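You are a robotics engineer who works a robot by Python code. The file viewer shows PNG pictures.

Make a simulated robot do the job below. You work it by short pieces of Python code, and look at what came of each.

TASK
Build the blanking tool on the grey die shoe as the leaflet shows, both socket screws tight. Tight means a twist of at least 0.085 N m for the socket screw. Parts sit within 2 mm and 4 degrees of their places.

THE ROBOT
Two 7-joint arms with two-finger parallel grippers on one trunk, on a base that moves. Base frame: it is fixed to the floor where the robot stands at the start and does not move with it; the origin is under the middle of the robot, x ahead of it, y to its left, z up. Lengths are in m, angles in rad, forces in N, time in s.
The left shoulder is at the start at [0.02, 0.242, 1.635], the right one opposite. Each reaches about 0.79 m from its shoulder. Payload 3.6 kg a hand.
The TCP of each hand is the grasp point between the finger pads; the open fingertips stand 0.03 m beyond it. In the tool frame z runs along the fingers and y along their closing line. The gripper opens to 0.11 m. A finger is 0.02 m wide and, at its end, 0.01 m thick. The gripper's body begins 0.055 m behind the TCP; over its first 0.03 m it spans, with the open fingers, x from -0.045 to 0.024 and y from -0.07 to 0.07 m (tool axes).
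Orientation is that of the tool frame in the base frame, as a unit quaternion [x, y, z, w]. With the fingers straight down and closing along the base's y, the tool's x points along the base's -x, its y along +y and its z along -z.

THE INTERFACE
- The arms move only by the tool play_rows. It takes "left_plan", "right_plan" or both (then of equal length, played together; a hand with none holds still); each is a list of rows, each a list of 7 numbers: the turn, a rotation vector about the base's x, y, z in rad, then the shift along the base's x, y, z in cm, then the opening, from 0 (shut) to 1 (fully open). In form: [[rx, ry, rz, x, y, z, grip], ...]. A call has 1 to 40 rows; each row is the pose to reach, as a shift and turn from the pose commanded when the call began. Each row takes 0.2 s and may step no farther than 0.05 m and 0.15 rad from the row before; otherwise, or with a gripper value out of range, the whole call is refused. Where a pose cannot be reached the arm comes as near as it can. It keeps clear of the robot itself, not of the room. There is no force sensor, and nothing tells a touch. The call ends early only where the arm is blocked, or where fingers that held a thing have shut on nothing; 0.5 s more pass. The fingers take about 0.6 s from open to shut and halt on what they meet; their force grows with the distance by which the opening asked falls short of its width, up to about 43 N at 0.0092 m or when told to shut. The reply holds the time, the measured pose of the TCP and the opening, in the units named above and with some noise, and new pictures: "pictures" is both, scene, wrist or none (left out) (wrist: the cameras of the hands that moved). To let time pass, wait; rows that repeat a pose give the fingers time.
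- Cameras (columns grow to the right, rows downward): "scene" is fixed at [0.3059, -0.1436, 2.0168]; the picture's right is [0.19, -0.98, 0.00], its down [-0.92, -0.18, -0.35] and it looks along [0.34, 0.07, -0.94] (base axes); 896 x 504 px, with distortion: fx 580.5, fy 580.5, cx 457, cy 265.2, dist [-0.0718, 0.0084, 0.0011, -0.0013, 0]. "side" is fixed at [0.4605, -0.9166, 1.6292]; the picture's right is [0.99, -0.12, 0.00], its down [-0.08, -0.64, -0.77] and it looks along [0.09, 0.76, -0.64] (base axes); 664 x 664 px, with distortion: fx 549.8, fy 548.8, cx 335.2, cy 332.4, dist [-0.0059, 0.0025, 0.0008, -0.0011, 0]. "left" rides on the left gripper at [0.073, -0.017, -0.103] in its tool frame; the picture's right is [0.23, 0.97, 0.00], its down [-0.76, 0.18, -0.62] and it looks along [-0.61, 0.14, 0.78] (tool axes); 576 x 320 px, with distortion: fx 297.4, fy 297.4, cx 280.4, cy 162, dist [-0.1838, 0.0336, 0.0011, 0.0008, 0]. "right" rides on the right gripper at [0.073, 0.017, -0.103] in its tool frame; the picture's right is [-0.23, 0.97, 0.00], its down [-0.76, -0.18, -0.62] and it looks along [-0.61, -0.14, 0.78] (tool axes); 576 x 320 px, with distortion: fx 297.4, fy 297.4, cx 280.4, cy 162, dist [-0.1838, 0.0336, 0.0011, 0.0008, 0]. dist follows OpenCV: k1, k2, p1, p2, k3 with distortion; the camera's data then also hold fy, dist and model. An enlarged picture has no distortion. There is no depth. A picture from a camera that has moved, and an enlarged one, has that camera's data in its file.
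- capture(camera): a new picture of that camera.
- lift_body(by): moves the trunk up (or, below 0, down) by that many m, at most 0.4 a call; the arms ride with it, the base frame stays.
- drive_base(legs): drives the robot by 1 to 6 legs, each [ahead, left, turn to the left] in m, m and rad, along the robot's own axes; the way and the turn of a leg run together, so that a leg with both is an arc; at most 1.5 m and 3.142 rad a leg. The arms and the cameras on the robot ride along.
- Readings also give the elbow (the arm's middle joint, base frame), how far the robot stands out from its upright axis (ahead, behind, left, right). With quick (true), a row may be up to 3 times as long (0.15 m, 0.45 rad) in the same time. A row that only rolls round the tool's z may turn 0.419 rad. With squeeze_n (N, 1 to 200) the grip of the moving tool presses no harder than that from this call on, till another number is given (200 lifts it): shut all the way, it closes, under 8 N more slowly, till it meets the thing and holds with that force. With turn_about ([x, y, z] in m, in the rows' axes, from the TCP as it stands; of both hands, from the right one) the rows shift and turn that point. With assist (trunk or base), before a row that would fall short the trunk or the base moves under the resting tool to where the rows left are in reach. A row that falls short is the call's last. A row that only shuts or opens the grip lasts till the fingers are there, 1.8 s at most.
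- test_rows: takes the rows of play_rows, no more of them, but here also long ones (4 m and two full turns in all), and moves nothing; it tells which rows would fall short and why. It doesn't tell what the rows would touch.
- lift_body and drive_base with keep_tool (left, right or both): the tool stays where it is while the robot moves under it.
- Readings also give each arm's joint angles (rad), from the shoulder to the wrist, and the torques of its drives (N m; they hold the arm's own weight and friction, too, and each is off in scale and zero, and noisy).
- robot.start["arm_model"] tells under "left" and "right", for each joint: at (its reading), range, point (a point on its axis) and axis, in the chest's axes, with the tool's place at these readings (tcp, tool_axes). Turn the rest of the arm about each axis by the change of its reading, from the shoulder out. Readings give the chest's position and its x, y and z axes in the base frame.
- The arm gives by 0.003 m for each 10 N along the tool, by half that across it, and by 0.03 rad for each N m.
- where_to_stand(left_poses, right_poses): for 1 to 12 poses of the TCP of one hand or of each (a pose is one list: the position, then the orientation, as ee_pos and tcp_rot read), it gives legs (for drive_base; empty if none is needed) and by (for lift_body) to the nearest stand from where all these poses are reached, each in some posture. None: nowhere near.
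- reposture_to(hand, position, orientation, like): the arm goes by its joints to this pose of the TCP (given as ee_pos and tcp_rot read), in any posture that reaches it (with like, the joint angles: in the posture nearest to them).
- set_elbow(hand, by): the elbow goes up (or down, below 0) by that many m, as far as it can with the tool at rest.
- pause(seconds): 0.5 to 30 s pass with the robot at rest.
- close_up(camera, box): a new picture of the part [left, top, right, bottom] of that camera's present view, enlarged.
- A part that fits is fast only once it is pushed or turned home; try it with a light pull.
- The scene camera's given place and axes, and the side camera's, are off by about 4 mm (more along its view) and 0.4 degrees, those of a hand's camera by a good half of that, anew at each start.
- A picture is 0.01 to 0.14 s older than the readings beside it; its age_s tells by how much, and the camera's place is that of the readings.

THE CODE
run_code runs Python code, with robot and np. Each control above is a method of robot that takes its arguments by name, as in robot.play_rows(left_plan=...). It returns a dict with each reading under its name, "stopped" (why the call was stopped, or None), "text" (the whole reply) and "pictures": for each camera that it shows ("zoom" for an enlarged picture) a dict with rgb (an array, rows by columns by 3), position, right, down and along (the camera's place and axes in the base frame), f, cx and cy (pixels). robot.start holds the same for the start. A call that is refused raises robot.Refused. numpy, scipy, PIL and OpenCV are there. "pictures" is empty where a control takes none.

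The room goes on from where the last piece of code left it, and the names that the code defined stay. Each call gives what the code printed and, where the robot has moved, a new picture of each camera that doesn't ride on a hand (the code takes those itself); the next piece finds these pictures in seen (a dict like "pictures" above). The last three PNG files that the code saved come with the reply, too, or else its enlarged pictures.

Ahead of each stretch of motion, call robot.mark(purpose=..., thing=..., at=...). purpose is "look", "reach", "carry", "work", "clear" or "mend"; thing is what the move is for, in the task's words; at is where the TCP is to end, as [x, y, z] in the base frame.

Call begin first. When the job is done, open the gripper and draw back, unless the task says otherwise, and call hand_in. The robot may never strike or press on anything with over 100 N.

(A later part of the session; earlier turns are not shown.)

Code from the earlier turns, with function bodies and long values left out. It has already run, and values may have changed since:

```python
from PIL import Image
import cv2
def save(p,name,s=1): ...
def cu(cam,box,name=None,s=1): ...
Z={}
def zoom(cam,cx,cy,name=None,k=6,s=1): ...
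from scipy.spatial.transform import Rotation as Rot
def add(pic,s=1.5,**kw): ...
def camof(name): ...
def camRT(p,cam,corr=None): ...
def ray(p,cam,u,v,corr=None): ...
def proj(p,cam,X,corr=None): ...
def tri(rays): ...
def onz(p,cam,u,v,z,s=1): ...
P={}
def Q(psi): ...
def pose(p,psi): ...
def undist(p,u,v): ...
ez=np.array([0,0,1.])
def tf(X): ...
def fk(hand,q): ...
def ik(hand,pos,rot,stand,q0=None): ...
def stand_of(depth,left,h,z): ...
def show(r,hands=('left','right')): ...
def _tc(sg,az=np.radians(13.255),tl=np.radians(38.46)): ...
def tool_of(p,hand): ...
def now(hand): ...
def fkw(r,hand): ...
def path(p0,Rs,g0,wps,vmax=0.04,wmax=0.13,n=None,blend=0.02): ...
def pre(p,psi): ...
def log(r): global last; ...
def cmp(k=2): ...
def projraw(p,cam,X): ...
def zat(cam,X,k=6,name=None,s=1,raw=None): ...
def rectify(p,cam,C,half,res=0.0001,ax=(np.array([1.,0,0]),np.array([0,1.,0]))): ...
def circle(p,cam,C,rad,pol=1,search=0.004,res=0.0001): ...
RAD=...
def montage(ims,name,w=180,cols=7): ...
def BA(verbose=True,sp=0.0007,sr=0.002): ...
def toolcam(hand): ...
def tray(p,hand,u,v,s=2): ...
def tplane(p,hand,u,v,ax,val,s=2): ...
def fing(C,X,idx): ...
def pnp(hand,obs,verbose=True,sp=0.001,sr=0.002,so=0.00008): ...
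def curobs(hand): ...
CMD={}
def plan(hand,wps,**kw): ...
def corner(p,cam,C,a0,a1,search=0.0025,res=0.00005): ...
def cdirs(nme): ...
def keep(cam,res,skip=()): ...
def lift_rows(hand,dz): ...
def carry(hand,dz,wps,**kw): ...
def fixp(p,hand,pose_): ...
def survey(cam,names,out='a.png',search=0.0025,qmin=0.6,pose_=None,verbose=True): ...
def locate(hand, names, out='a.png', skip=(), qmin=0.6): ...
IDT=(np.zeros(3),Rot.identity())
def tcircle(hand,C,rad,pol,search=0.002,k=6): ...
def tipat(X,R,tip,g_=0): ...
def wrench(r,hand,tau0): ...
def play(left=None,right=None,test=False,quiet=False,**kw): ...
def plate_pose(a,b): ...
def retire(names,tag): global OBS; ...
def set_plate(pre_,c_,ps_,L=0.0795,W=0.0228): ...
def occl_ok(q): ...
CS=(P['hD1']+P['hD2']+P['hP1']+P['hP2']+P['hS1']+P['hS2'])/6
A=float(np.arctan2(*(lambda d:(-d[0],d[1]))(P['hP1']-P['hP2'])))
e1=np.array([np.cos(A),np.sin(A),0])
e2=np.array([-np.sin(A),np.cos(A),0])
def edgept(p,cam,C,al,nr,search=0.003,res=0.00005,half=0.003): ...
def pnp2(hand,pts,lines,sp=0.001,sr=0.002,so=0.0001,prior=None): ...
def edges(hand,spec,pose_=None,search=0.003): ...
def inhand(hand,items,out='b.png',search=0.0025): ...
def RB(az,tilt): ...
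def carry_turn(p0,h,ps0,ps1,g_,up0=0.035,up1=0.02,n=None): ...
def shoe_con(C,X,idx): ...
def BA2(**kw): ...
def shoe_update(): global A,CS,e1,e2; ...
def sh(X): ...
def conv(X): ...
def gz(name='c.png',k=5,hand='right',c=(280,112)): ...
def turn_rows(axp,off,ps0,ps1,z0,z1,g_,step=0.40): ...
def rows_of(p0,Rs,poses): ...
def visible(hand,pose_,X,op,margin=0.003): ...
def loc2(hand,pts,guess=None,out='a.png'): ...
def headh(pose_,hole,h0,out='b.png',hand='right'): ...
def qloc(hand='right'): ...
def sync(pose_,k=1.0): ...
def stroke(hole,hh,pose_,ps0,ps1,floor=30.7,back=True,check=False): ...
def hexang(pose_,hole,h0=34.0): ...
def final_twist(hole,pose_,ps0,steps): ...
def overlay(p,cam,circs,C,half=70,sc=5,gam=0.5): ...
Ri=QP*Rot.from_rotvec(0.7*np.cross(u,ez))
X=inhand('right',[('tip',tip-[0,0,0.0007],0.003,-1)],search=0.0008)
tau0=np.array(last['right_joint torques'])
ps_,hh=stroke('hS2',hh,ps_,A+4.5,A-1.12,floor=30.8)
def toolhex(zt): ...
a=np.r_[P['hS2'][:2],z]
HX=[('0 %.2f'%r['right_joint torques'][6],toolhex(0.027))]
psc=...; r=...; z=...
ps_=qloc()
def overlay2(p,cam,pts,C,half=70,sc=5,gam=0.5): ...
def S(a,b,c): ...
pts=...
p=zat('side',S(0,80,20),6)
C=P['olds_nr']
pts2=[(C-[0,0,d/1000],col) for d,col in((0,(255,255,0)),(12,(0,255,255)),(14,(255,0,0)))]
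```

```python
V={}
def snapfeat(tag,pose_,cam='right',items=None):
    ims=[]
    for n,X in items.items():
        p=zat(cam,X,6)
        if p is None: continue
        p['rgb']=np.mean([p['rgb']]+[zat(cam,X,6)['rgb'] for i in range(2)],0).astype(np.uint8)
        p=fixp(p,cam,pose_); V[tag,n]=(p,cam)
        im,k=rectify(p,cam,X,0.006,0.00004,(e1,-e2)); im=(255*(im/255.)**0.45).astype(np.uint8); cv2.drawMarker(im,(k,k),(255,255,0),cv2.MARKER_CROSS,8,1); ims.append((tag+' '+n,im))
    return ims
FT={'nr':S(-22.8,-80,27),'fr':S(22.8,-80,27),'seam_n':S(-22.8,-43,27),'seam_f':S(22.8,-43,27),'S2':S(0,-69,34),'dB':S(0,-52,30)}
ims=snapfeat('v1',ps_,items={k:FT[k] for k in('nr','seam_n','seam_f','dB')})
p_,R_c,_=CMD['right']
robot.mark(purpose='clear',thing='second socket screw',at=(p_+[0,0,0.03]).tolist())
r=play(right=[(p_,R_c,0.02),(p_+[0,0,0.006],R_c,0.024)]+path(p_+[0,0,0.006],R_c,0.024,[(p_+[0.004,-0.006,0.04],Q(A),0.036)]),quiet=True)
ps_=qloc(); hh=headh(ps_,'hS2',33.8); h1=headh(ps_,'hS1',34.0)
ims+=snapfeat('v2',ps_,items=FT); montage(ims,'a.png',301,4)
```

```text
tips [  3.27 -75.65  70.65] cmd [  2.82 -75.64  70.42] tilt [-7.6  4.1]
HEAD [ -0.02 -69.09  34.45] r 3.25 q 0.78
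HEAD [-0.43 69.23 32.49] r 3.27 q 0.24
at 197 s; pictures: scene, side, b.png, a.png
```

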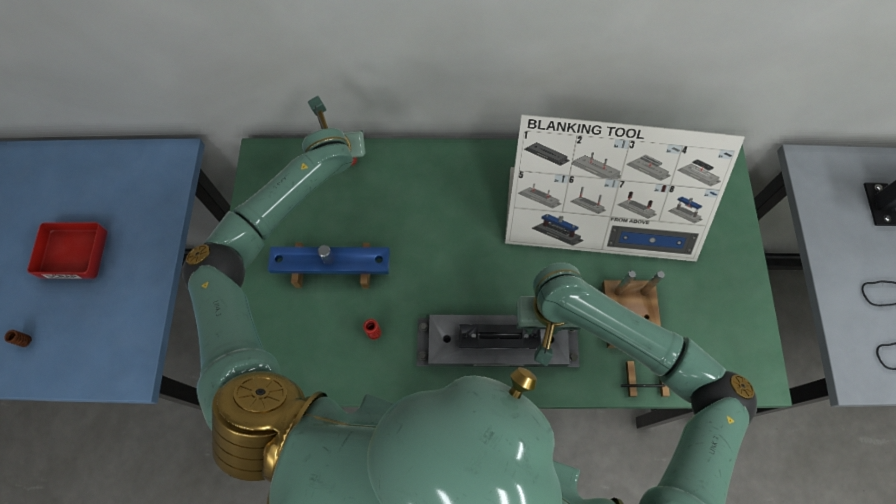

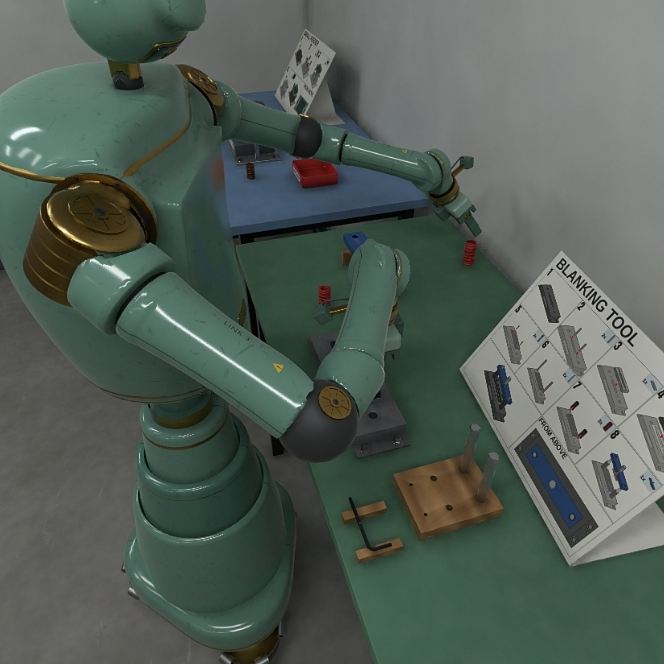

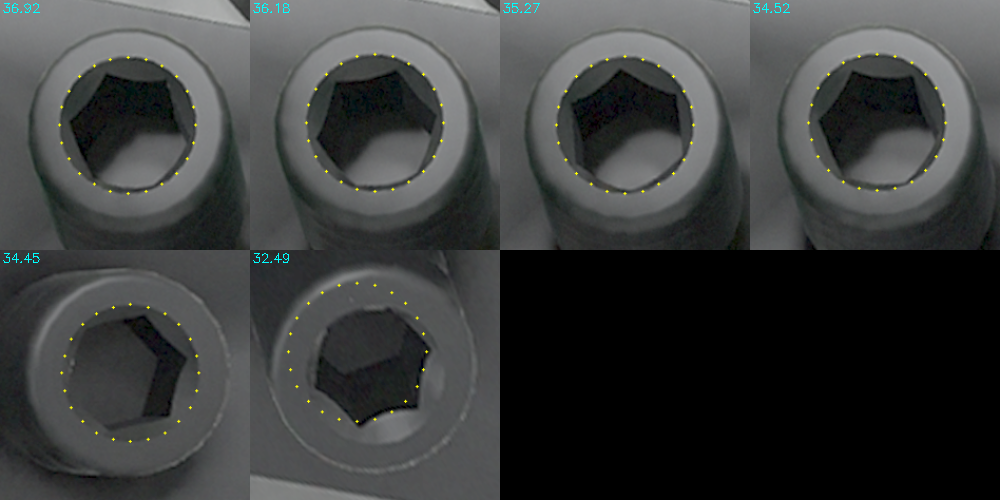

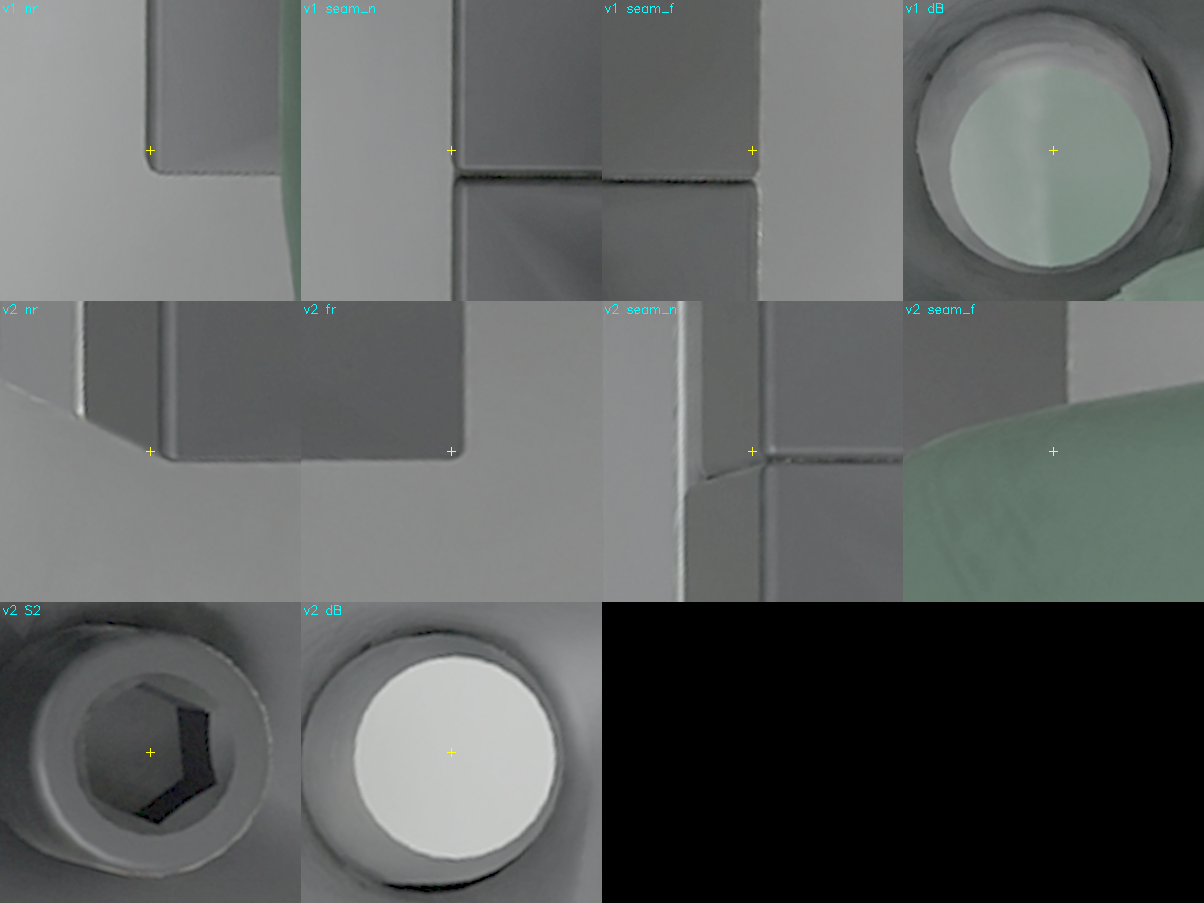

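```python
print(survey('scene',['pil1','pil2'],None,0.003,0.3).keys())
gp=P['pil1']+[0,0,0.008]; p0=CMD['right'][0]
robot.mark(purpose='reach',thing='first guide pillar',at=gp.tolist())
R_=plan('right',[(np.r_[p0[:2]+[0.02,-0.03],1.04],Q(A),0.034),(gp+[0,0,0.055],Q(A),0.034),(gp+[0,0,0.034],Q(A),0.034)],vmax=0.032,blend=0.015)
if play(right=R_,test=True):
    r=play(right=R_)
    P['rs2']=np.r_[P['scr2'][:2],P['rk_nl'][2]]; RAD['rs']=(0.00274,1); RAD['pi']=(0.0064,-1)
    save(robot.capture(camera='right')['pictures']['right'],'c.png',2)
    (pt,Rt),res=locate('right',['pil1','pil2','rh1','rh2','rk_fl','rk_fr'],'b.png',qmin=0.45); print(CMD['right'][0],Rt.apply([0,0,1.]))
    pts=[(S(a,b,c),col) for a in(-23,23) for b in(-80.3,79.7) for c,col in((0,(0,255,0)),(14,(0,255,255)),(26,(255,255,0)),(28,(255,0,0)))]+[(S(0,s*69,34),(255,255,0)) for s in(1,-1)]+[(S(0,s*52,30),(255,255,0)) for s in(1,-1)]
    p=zat('side',S(0,0,20),6); p['rgb']=np.mean([zat('side',S(0,0,20),6)['rgb'] for i in range(4)],0)
    Image.fromarray(overlay2(p,'side',pts,S(0,0,20),210,3)).save('a.png')
```

```text
scene pil1 [-0.01  0.04] r6.43; pil2 [0.22 0.14] r6.44
dict_keys(['pil1', 'pil2'])
every row is in reach
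t 199.9 stopped: None
right [0.7394, -0.3998, 1.0223] [-0.089, 0.996, 0.001, -0.003] open 0.0332 
   q [1.166, 0.527, -1.134, 1.398, 1.848, -2.066, 1.131] tau [20.72, 1.12, 7.36, 1.33, -0.16, 0.05, 0.02] elb [0.4883, -0.5441, 1.1953]
chest [0.2702, -0.1318, 1.3119]
right pil1 [ 0.02 -0.07] r6.54; pil2 [0.05 0.09] r6.40; rh2 [-0.04  0.01] r5.41; rk_fl [0.06 0.26] r0.00
pnp right 4 pos [ 0.7408 -0.4013  1.0222] rot [0.0019 0.0011 0.1814] d [-1.73 -3.89 -0.52  1.26 -1.22 -0.02] sd [0.72 0.86 0.84 0.14 0.09 0.17] maxres 0.13
[ 0.7407 -0.4009  1.021 ] [-0.0012  0.0018 -1.    ]
at 200 s; pictures: scene, side, c.png, b.png, a.png
```

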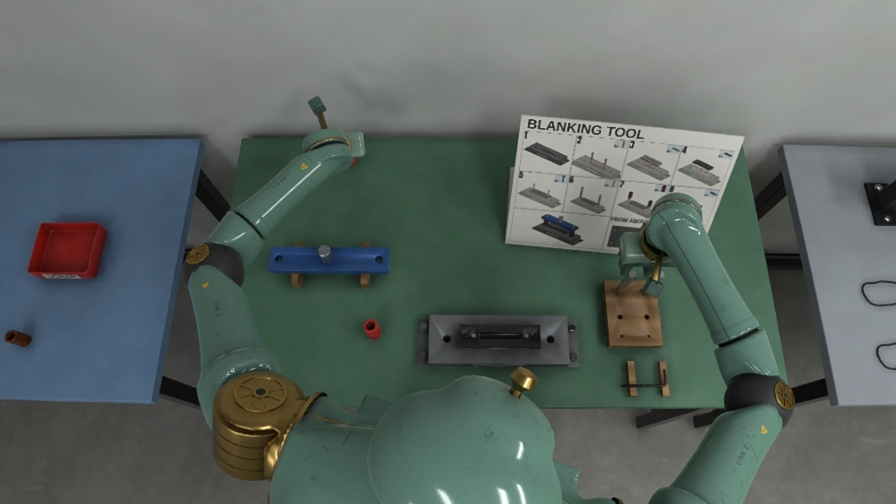

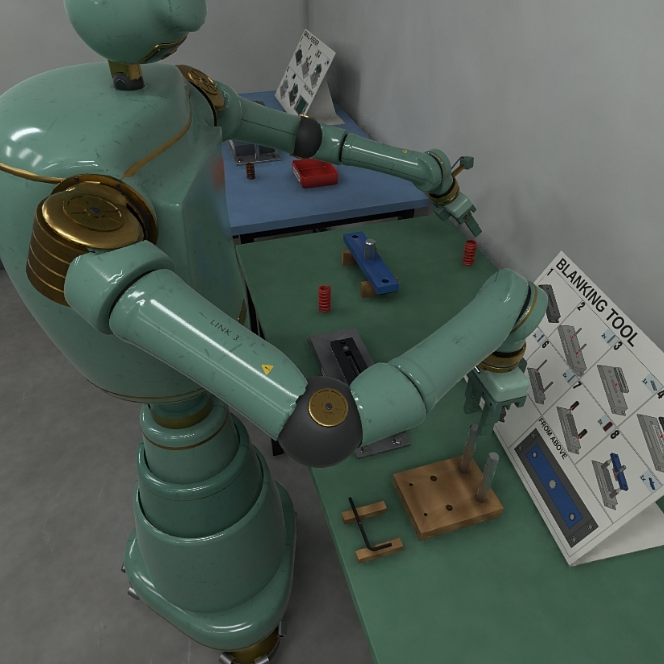

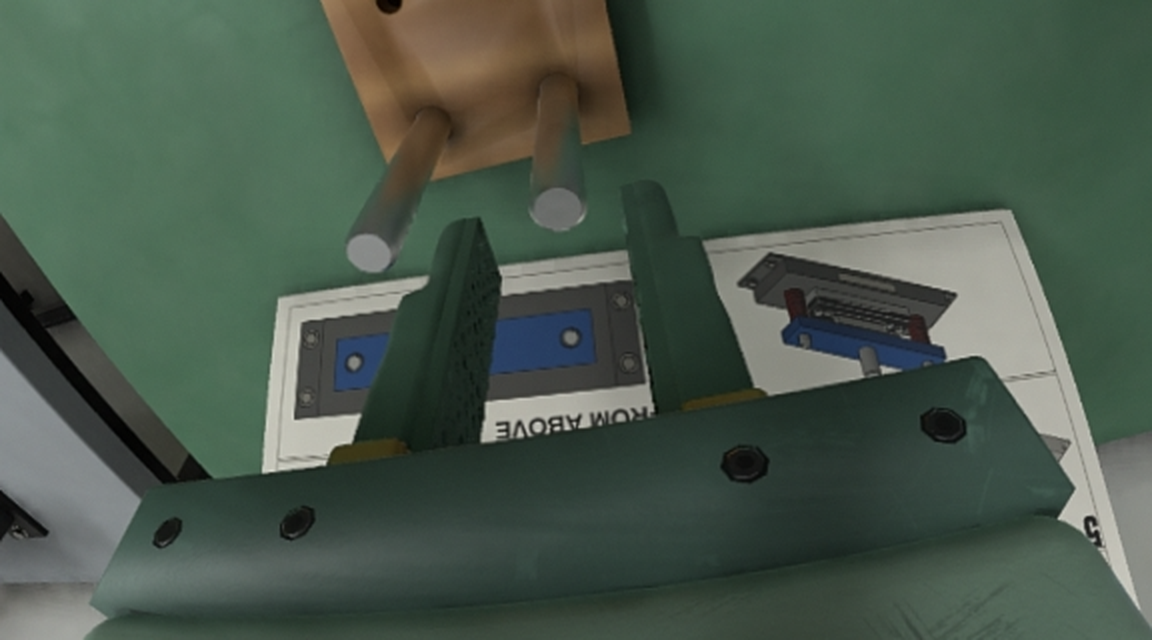

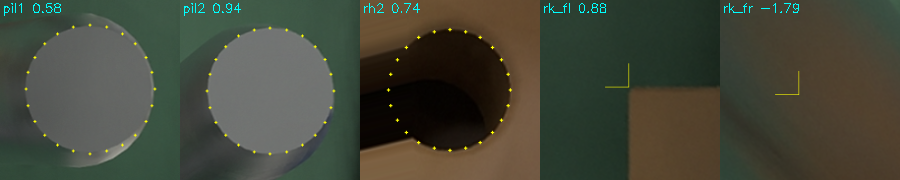

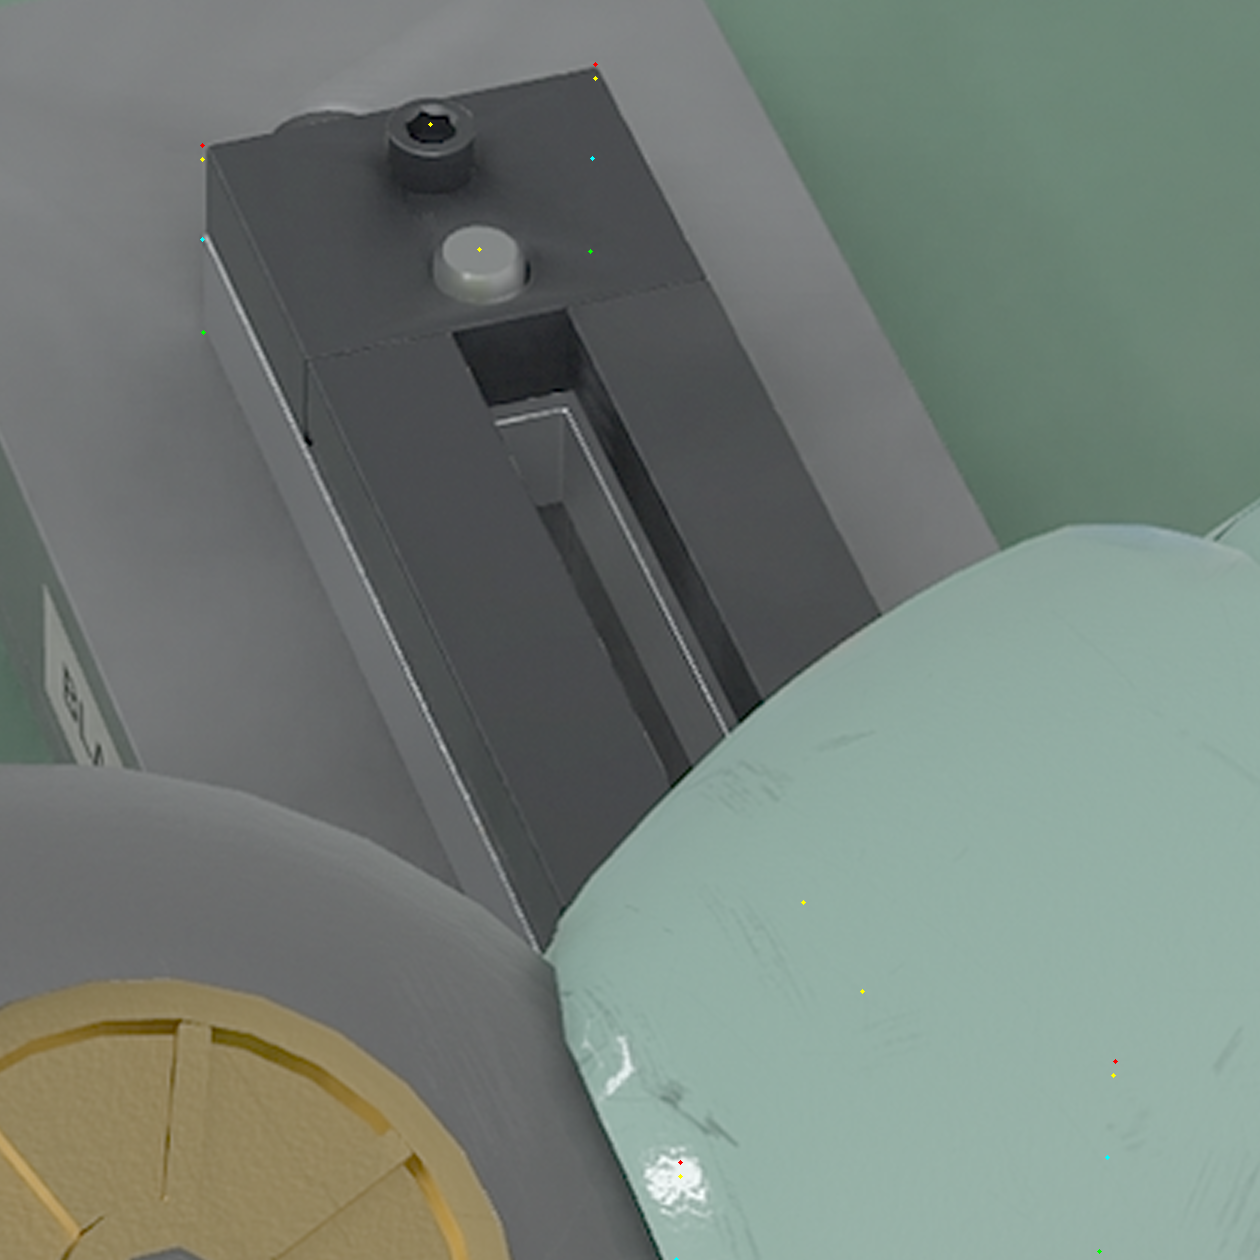

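```python
CMD['right'][:2]=pt,Rot.from_rotvec([-0.001,0,0.002])*Rt
def pick_pillar(n,others):
    global r,top,X
    gp=P[n]+[0,0,0.008]
    r=play(right=[(gp+[0,0,d],Q(A),o) for d,o in((0.026,0.032),(0.012,0.029),(0.003,0.026),(0.0,0.026))],quiet=True)
    X=inhand('right',[('top',[0,0,0.008],0.0064,-1)],search=0.002)
    if np.linalg.norm(X[0][:2])>0.0016: return False
    r=play(right=[(gp,Q(A),0.0)],quiet=True); print(r['right_opening'])
    res=survey('right',others,'a.png',0.002,0.45,(gp,Q(A))); pt,Rt=pnp('right',list(res.values())); top=Rt.inv().apply(P[n]-pt); print('pillar in tool',top*1000, Rt.inv().apply(-ez))
    return True
if pick_pillar('pil1',['pil2','rh1','rh2','rk_fl','rk_fr']):
    robot.mark(purpose='carry',thing='first guide pillar',at=(P['hP1']+[0,0,0.108]).tolist())
    h=P['hP1']+[0,0,0.140]
    R_=carry('right',[0.004,0.013,0.026],[(gp+[0,0,0.085],Q(A),0),(h+[0,0,0.052],Q(A),0),(h,Q(A),0)],vmax=0.03,blend=0.015)
    if play(right=R_,test=True):
        r=play(right=R_); ps_=qloc()
        X=inhand('right',[('top',top,0.0064,-1),('tip',top+[0,0,0.122],0.008,-1)],search=0.0015); gz(k=3,c=(280,90))
```

```text
tool circle [-0.04  0.06  8.  ] r 6.38 q 0.42
0.0149
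right pil2 [ 0.8  -0.09] r6.41; rh2 [ 0.08 -0.68] r5.43; rk_fl [-0.18 -0.06] r0.00
pnp right 3 pos [ 0.7408 -0.4013  0.9864] rot [ 0.0046 -0.0022  0.1827] d [ 1.15 -2.41 -1.02  1.54 -1.96 -1.44] sd [1.15 1.35 0.94 0.18 0.14 0.16] maxres 0.03
pillar in tool [0.0103 0.3309 7.4035] [ 0.0026 -0.0044  1.    ]
every row is in reach
t 206.2 stopped: None
right [0.5708, -0.0698, 1.0204] [-0.09, 0.996, 0.002, 0.001] open 0.0149 
   q [1.244, -0.091, -1.548, 1.656, 1.871, -2.032, 2.079] tau [16.87, -2.86, 8.9, 1.33, -0.11, -0.02, -0.09] elb [0.5432, -0.3612, 1.1938]
chest [0.2702, -0.1315, 1.3123]
  tips [ -0.71 104.53 109.87] cmd [  0.   103.99 110.01] tilt [-1.5  1.5]
tool circle [0.24 0.03 7.4 ] r 6.37 q 0.82
tool circle [  0.5   -0.25 129.4 ] r 7.94 q 0.49
at 206 s; pictures: scene, side, a.png, b.png, c.png
```

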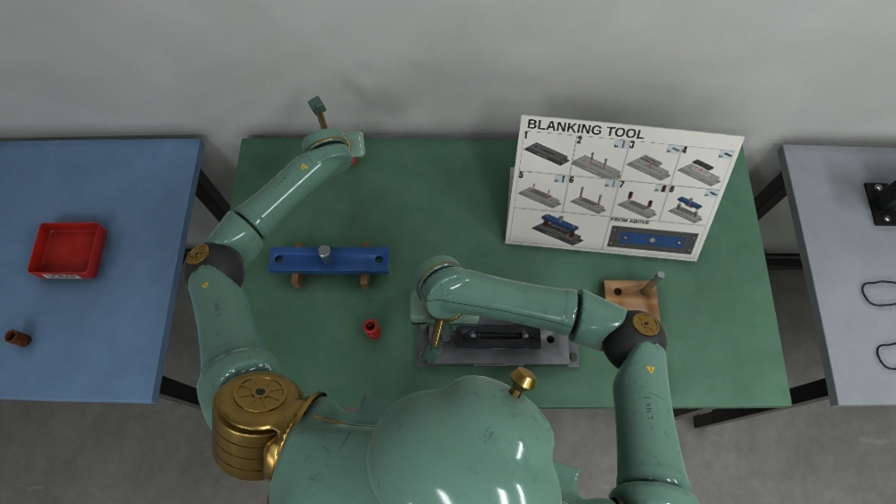

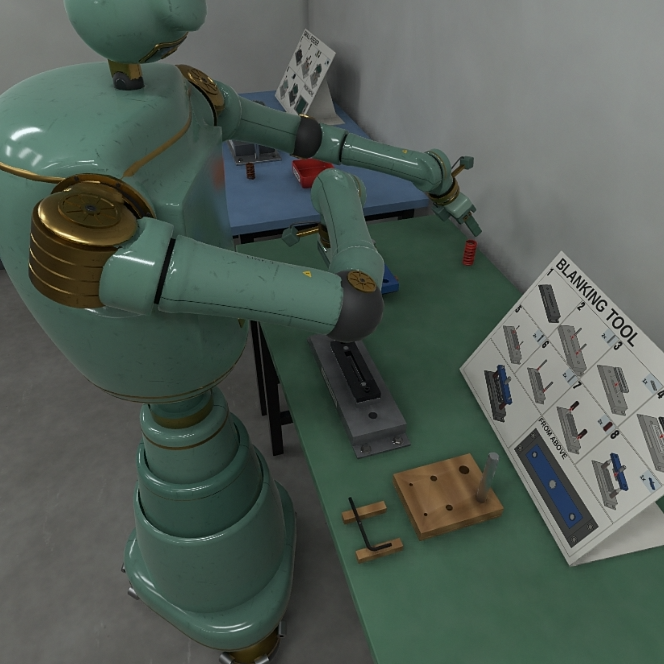

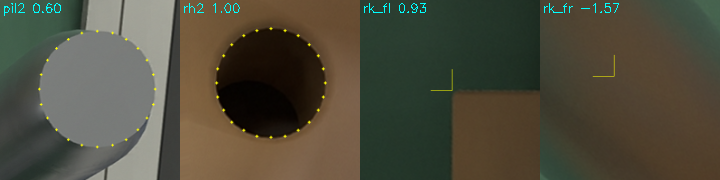

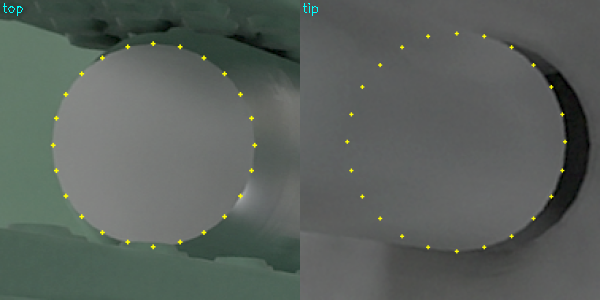

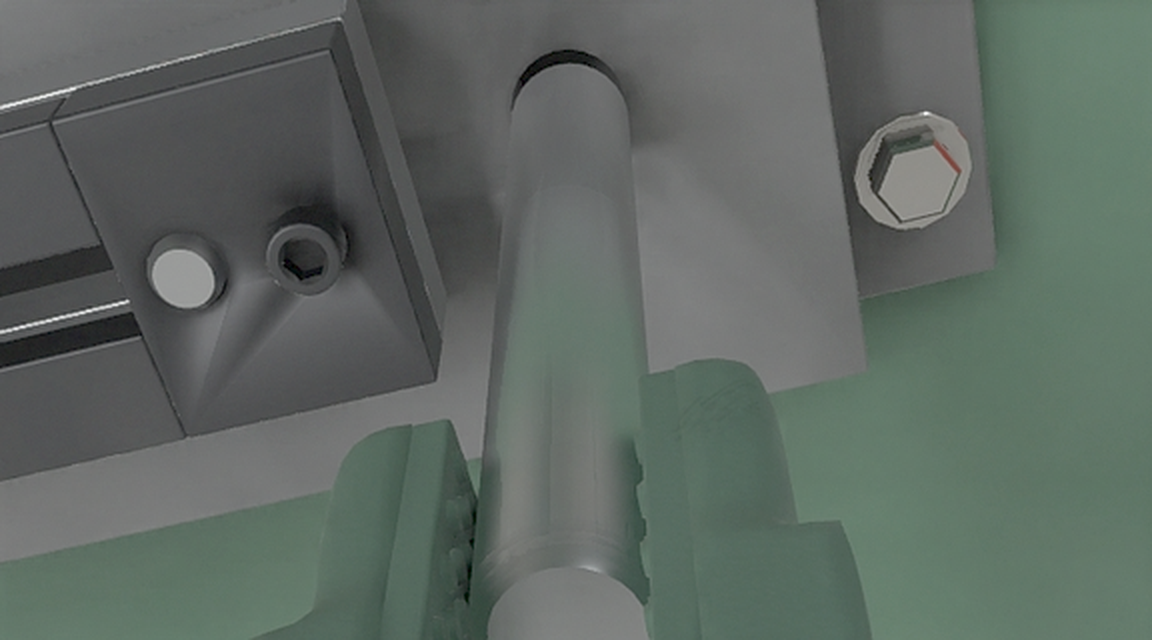

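```python
def put_pillar(hole,ps_,top,tip,what):
    global r,Ri,tau0
    pt,Rt=ps_; u=(tip-top)/np.linalg.norm(tip-top); print('tip',sh(pt+Rt.apply(tip)),'axis',Rt.apply(u))
    CMD['right'][:2]=pt,Rt; Ri=Rot.from_rotvec(np.cross(Rt.apply(u),-ez))*Rt; tau0=np.array(last['right_joint torques'])
    r=play(right=[tipat(P[hole]+[0,0,d/1000],Ri,tip) for d in(4,1.5,-0.5,-2.5,-5,-8)],quiet=True)
    F=wrench(r,'right',tau0); pt,Rt=qloc(); print('F',F,'tip',sh(pt+Rt.apply(tip)))
    if F[2]<-7 or sh(pt+Rt.apply(tip))[2]>-5.5: return
    robot.mark(purpose='work',thing=what,at=tipat(P[hole]+[0,0,-0.026],Ri,tip)[0].tolist())
    r=play(right=[tipat(P[hole]+[0,0,d/1000],Ri,tip) for d in(-13,-19,-24,-28,-31,-34)],quiet=True)
    F=wrench(r,'right',tau0); pt,Rt=qloc(); print('F',F,'tip',sh(pt+Rt.apply(tip)),'top',sh(pt+Rt.apply(top)))
    inhand('right',[('top',top,0.0064,-1)],search=0.0015); gz(k=3,c=(280,90)); return pt,Rt
top=np.array([0.0002,0.00003,0.0074]); tip=np.array([0.00045,-0.00025,0.1335])
ps_=put_pillar('hP1',ps_,top,tip,'first guide pillar')
```

```text
tip [ -1.29 104.46   6.37] axis [-0.0031 -0.001  -1.    ]
  tips [  0.55 104.13  95.62] cmd [  0.25 104.01  95.51] tilt [-3.5  0.9]
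F [ 1.3  2.8 -1.6] tip [ -0.24 104.04  -7.88]
  tips [  0.6  104.24  76.97] cmd [  0.25 104.01  69.51] tilt [-1.1 -4.1]
F [ -1.8   6.1 -25.4] tip [ -0.04 103.59 -26.53] top [  0.44 104.36  99.57]
tool circle [0.24 0.05 7.4 ] r 6.36 q 0.82
at 209 s; pictures: scene, side, b.png, c.png
```

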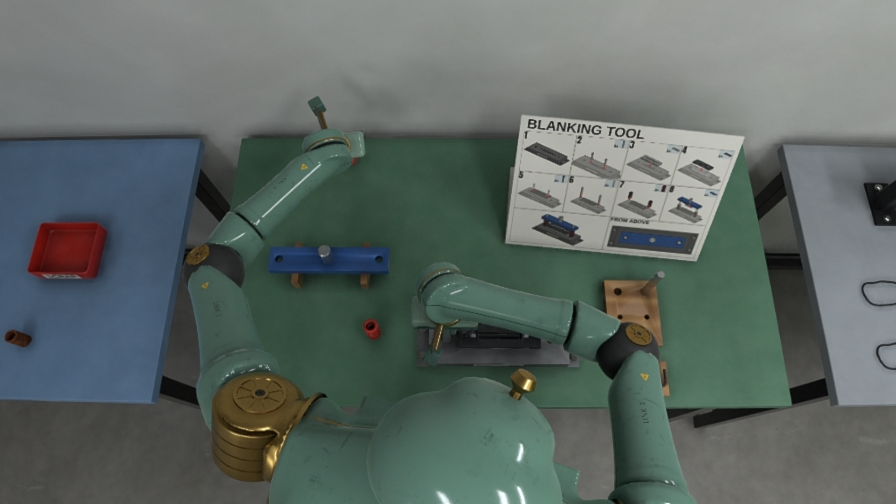

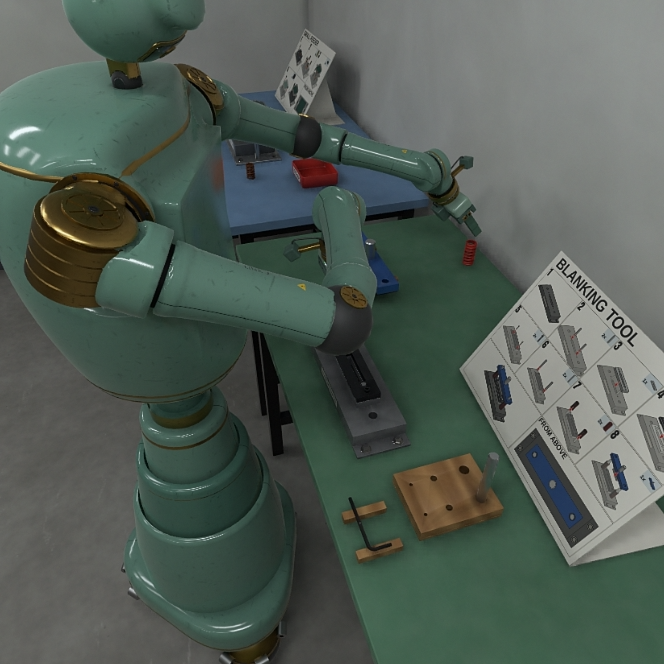

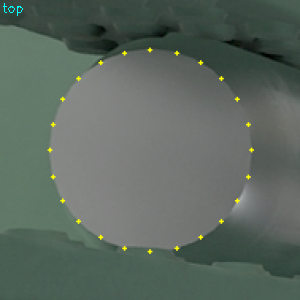

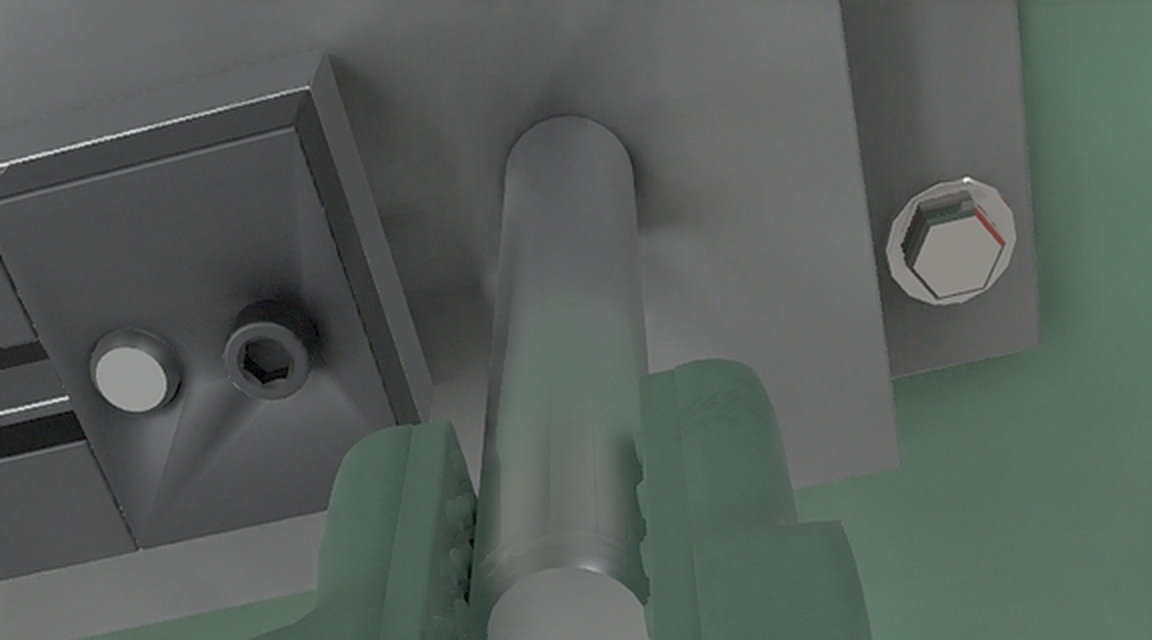

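```python
def release_pillar(ps_,what):
    global r
    c=CMD['right'][0].copy(); zt=ps_[0][2]
    robot.mark(purpose='clear',thing=what,at=[float(c[0]),float(c[1]),float(zt+0.035)])
    r=play(right=[(np.r_[c[:2],zt-0.004],Ri,0),(np.r_[c[:2],zt-0.001],Ri,0),(np.r_[c[:2],zt-0.001],Ri,0.034),(np.r_[c[:2],zt+0.008],Ri,0.034),(np.r_[c[:2],zt+0.024],Q(A),0.034),(np.r_[c[:2],zt+0.036],Q(A),0.034)],quiet=True)
    CMD['right'][0]=CMD['right'][0]+[0,0,0.0005]; return qloc()
ps_=release_pillar(ps_,'first guide pillar')
P['pilA']=P['hP1']+[0,0,0.0997]; res=survey('right',['pilA'],'a.png',0.002,0.4,ps_)
gp=P['pil2']+[0,0,0.008]; p0=CMD['right'][0]
robot.mark(purpose='reach',thing='second guide pillar',at=gp.tolist())
R_=plan('right',[(np.r_[p0[:2]+[0.015,-0.03],1.042],Q(A),0.034),(gp+[0,0,0.055],Q(A),0.034),(gp+[0,0,0.034],Q(A),0.034)],vmax=0.036,blend=0.015)
if play(right=R_,test=True):
    r=play(right=R_)
    P['rp1']=np.r_[P['pil1'][:2],P['rk_nl'][2]]; RAD['rp']=(0.0084,1)
    (pt,Rt),res=locate('right',['pil2','rp1','rh1','rh2','rk_fl','rk_fr'],'b.png',qmin=0.45); print(CMD['right'][0],Rt.apply([0,0,1.]))
```

```text
tips [ -0.02 103.53 112.58] cmd [  0.19 103.95 113.47] tilt [-2.9  1.5]
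right pilA [0.7  0.22] r6.41
every row is in reach
t 214.4 stopped: None
right [0.751, -0.4562, 1.0206] [-0.095, 0.996, -0.002, -0.001] open 0.0338 
   q [1.168, 0.586, -1.103, 1.299, 1.826, -2.026, 0.946] tau [20.96, 1.46, 7.6, 1.2, -0.17, 0.05, 0.0] elb [0.4795, -0.5565, 1.2]
chest [0.2705, -0.1324, 1.3118]
right pil2 [0.07 0.06] r6.49; rp1 [-0.02 -0.02] r8.49; rk_fl [0.26 0.4 ] r0.00; rk_fr [-0.18 -0.04] r0.00
pnp right 4 pos [ 0.7517 -0.4559  1.0192] rot [ 0.0004 -0.0029  0.1932] d [ 2.44 -2.87  0.8   0.36 -0.01 -0.9 ] sd [0.76 0.88 0.86 0.16 0.1  0.23] maxres 0.22
[ 0.7509 -0.4561  1.021 ] [ 0.0028  0.0006 -1.    ]
at 214 s; pictures: scene, side, a.png, b.png
```

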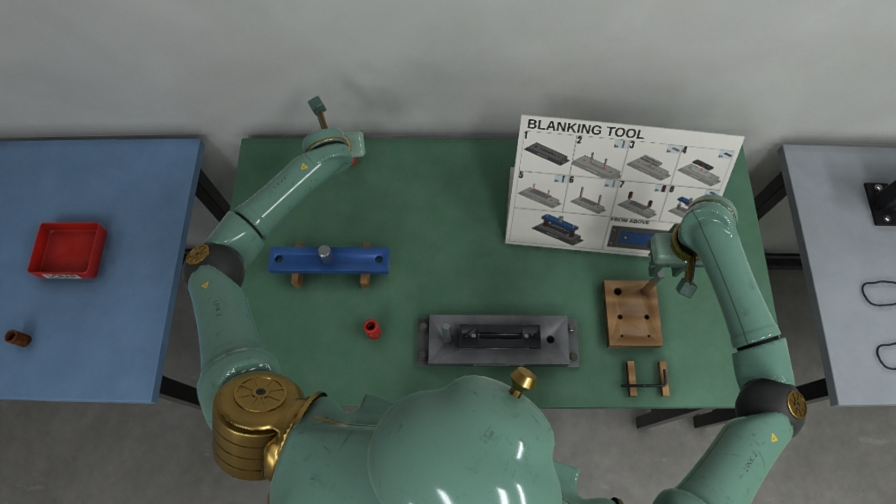

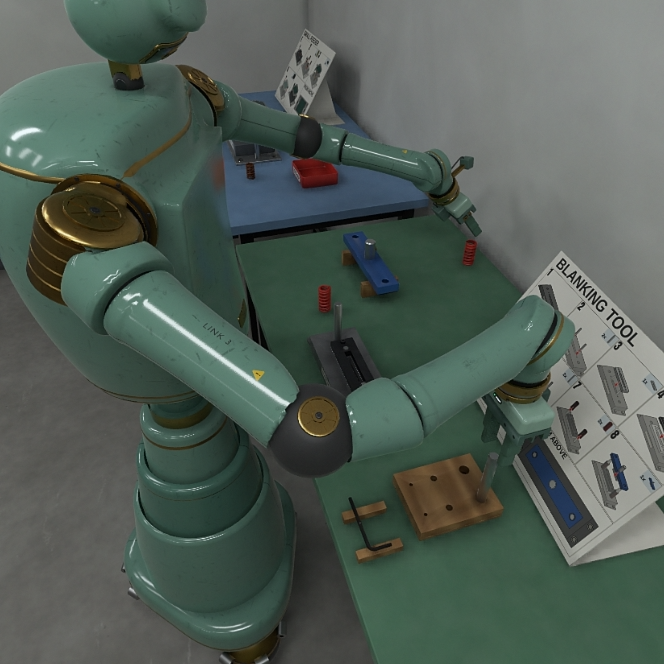

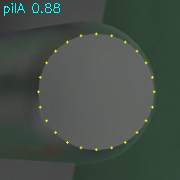

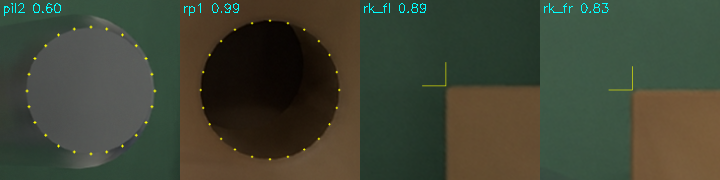

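```python
CMD['right'][:2]=pt,Rot.from_rotvec([0,0.001,-0.003])*Rt
if pick_pillar('pil2',['rp1','rh1','rh2','rk_fl','rk_fr']):
    robot.mark(purpose='carry',thing='second guide pillar',at=(P['hP2']+[0,0,0.108]).tolist())
    h=P['hP2']+[0,0,0.140]
    R_=carry('right',[0.004,0.013,0.026],[(gp+[0,0,0.07],Q(A),0),(h+[0,0,0.035],Q(A),0),(h,Q(A),0)],vmax=0.028,blend=0.015)
    if play(right=R_,test=True):
        r=play(right=R_); PT=['dowA','dowB']; ps_=qloc()
        X=inhand('right',[('top',top,0.0064,-1),('tip',top+[0,0,0.122],0.008,-1)],search=0.0015); gz(k=3,c=(280,90))
```

```text
tool circle [0.63 0.54 8.  ] r 6.31 q 0.57
0.015
right rp1 [-0.53  0.11] r8.47; rk_fl [-0.29  0.55] r0.00; rk_fr [-0.39  0.41] r0.00
pnp right 3 pos [ 0.7515 -0.4558  0.9871] rot [-0.0046  0.0029  0.1836] d [-1.98  0.18  0.5   0.72  0.97 -0.4 ] sd [1.73 1.92 1.03 0.24 0.23 0.22] maxres 0.16
pillar in tool [ 0.6317 -0.1267  8.1243] [-0.0033  0.0043  1.    ]
every row is in reach
t 219.7 stopped: None
right [0.6096, -0.2737, 1.021] [-0.091, 0.996, -0.001, -0.003] open 0.015 
   q [1.173, 0.508, -1.372, 1.962, 1.904, -2.087, 1.775] tau [17.63, -0.19, 8.7, 1.3, -0.17, 0.06, -0.06] elb [0.4912, -0.5394, 1.1909]
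chest [0.2707, -0.1323, 1.3115]
  tips [   0.64 -103.51  111.14] cmd [   0.   -104.    109.99] tilt [-7.  -2.2]
tool circle [0.33 0.01 8.12] r 6.34 q 0.76
tool circle [  0.46   0.39 130.12] r 7.92 q 0.39
at 220 s; pictures: scene, side, a.png, b.png, c.png
```

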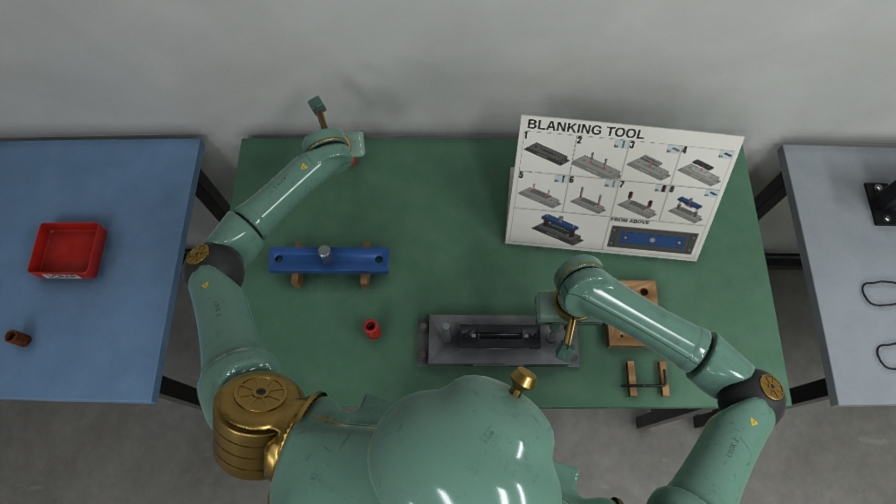

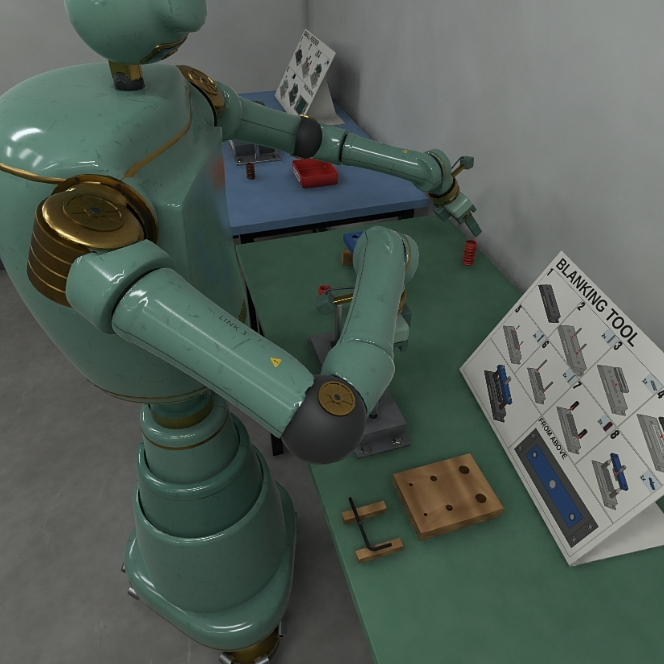

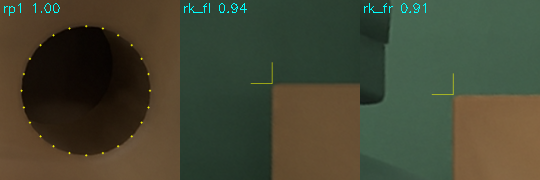

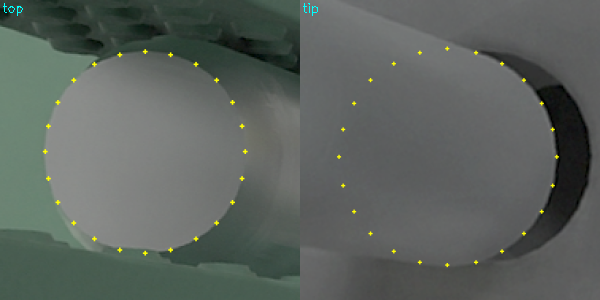

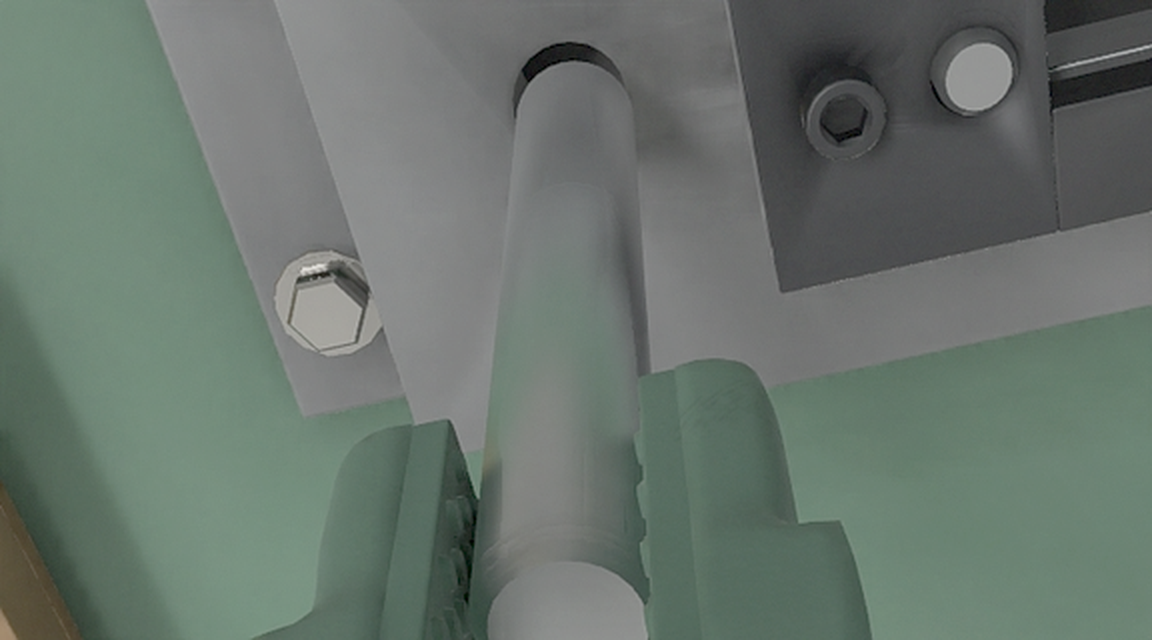

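```python
res=survey('right',['hP2','dowB','sh_fr','sh_fl'],'a.png',0.0012,0.3,ps_)
Ls,ims=edges('right',[(CS+0.0499*e1+s*e2,e2,e1) for s in(0.1,0.05,0,-0.05)],ps_,0.001)
ps_=pnp2('right',list(res.values()),Ls,prior=((CMD['right'][0]+now('right')[0])/2,now('right')[1]))
top=np.array([0.00035,0.0,0.0082]); tip=np.array([0.0004,0.0004,0.1343]); print(sh(ps_[0]+ps_[1].apply(tip)))
if np.linalg.norm(sh(ps_[0]+ps_[1].apply(tip))-[0,-104,6.5])<2.5: ps_=put_pillar('hP2',ps_,top,tip,'second guide pillar')
```

```text
right hP2 [-0.05 -0.05] r8.09; dowB [-0.1  -0.03] r4.02; sh_fl [-0.45  0.22] r0.00
pnp2 pos [ 0.6104 -0.274   1.0209] tilt [-0.005  -0.0024] yaw 0.1831 d [ 1.51  2.08 -1.05  0.95  0.2  -0.11] sd [1.11 1.57 0.54 0.23 0.15 0.31] res [-0.01  0.04  0.03  0.11  0.05  0.18 -0.14 -0.15 -0.04]
[  -0.4  -103.16    6.46]
tip [  -0.4  -103.16    6.46] axis [-0.006   0.0007 -1.    ]
  tips [   0.   -104.54   96.84] cmd [   0.36 -104.07   96.3 ] tilt [0.6 1.1]
F [-0.3 -0.   0.4] tip [  -0.31 -104.05   -7.46]
  tips [   0.31 -104.24   77.92] cmd [   0.36 -104.07   70.3 ] tilt [1.4 3.2]
F [ -2.    2.1 -24.6] tip [   0.11 -103.54  -26.37] top [  -0.09 -104.31   99.72]
tool circle [0.27 0.03 8.2 ] r 6.34 q 0.81
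at 223 s; pictures: scene, side, a.png, b.png, c.png
```

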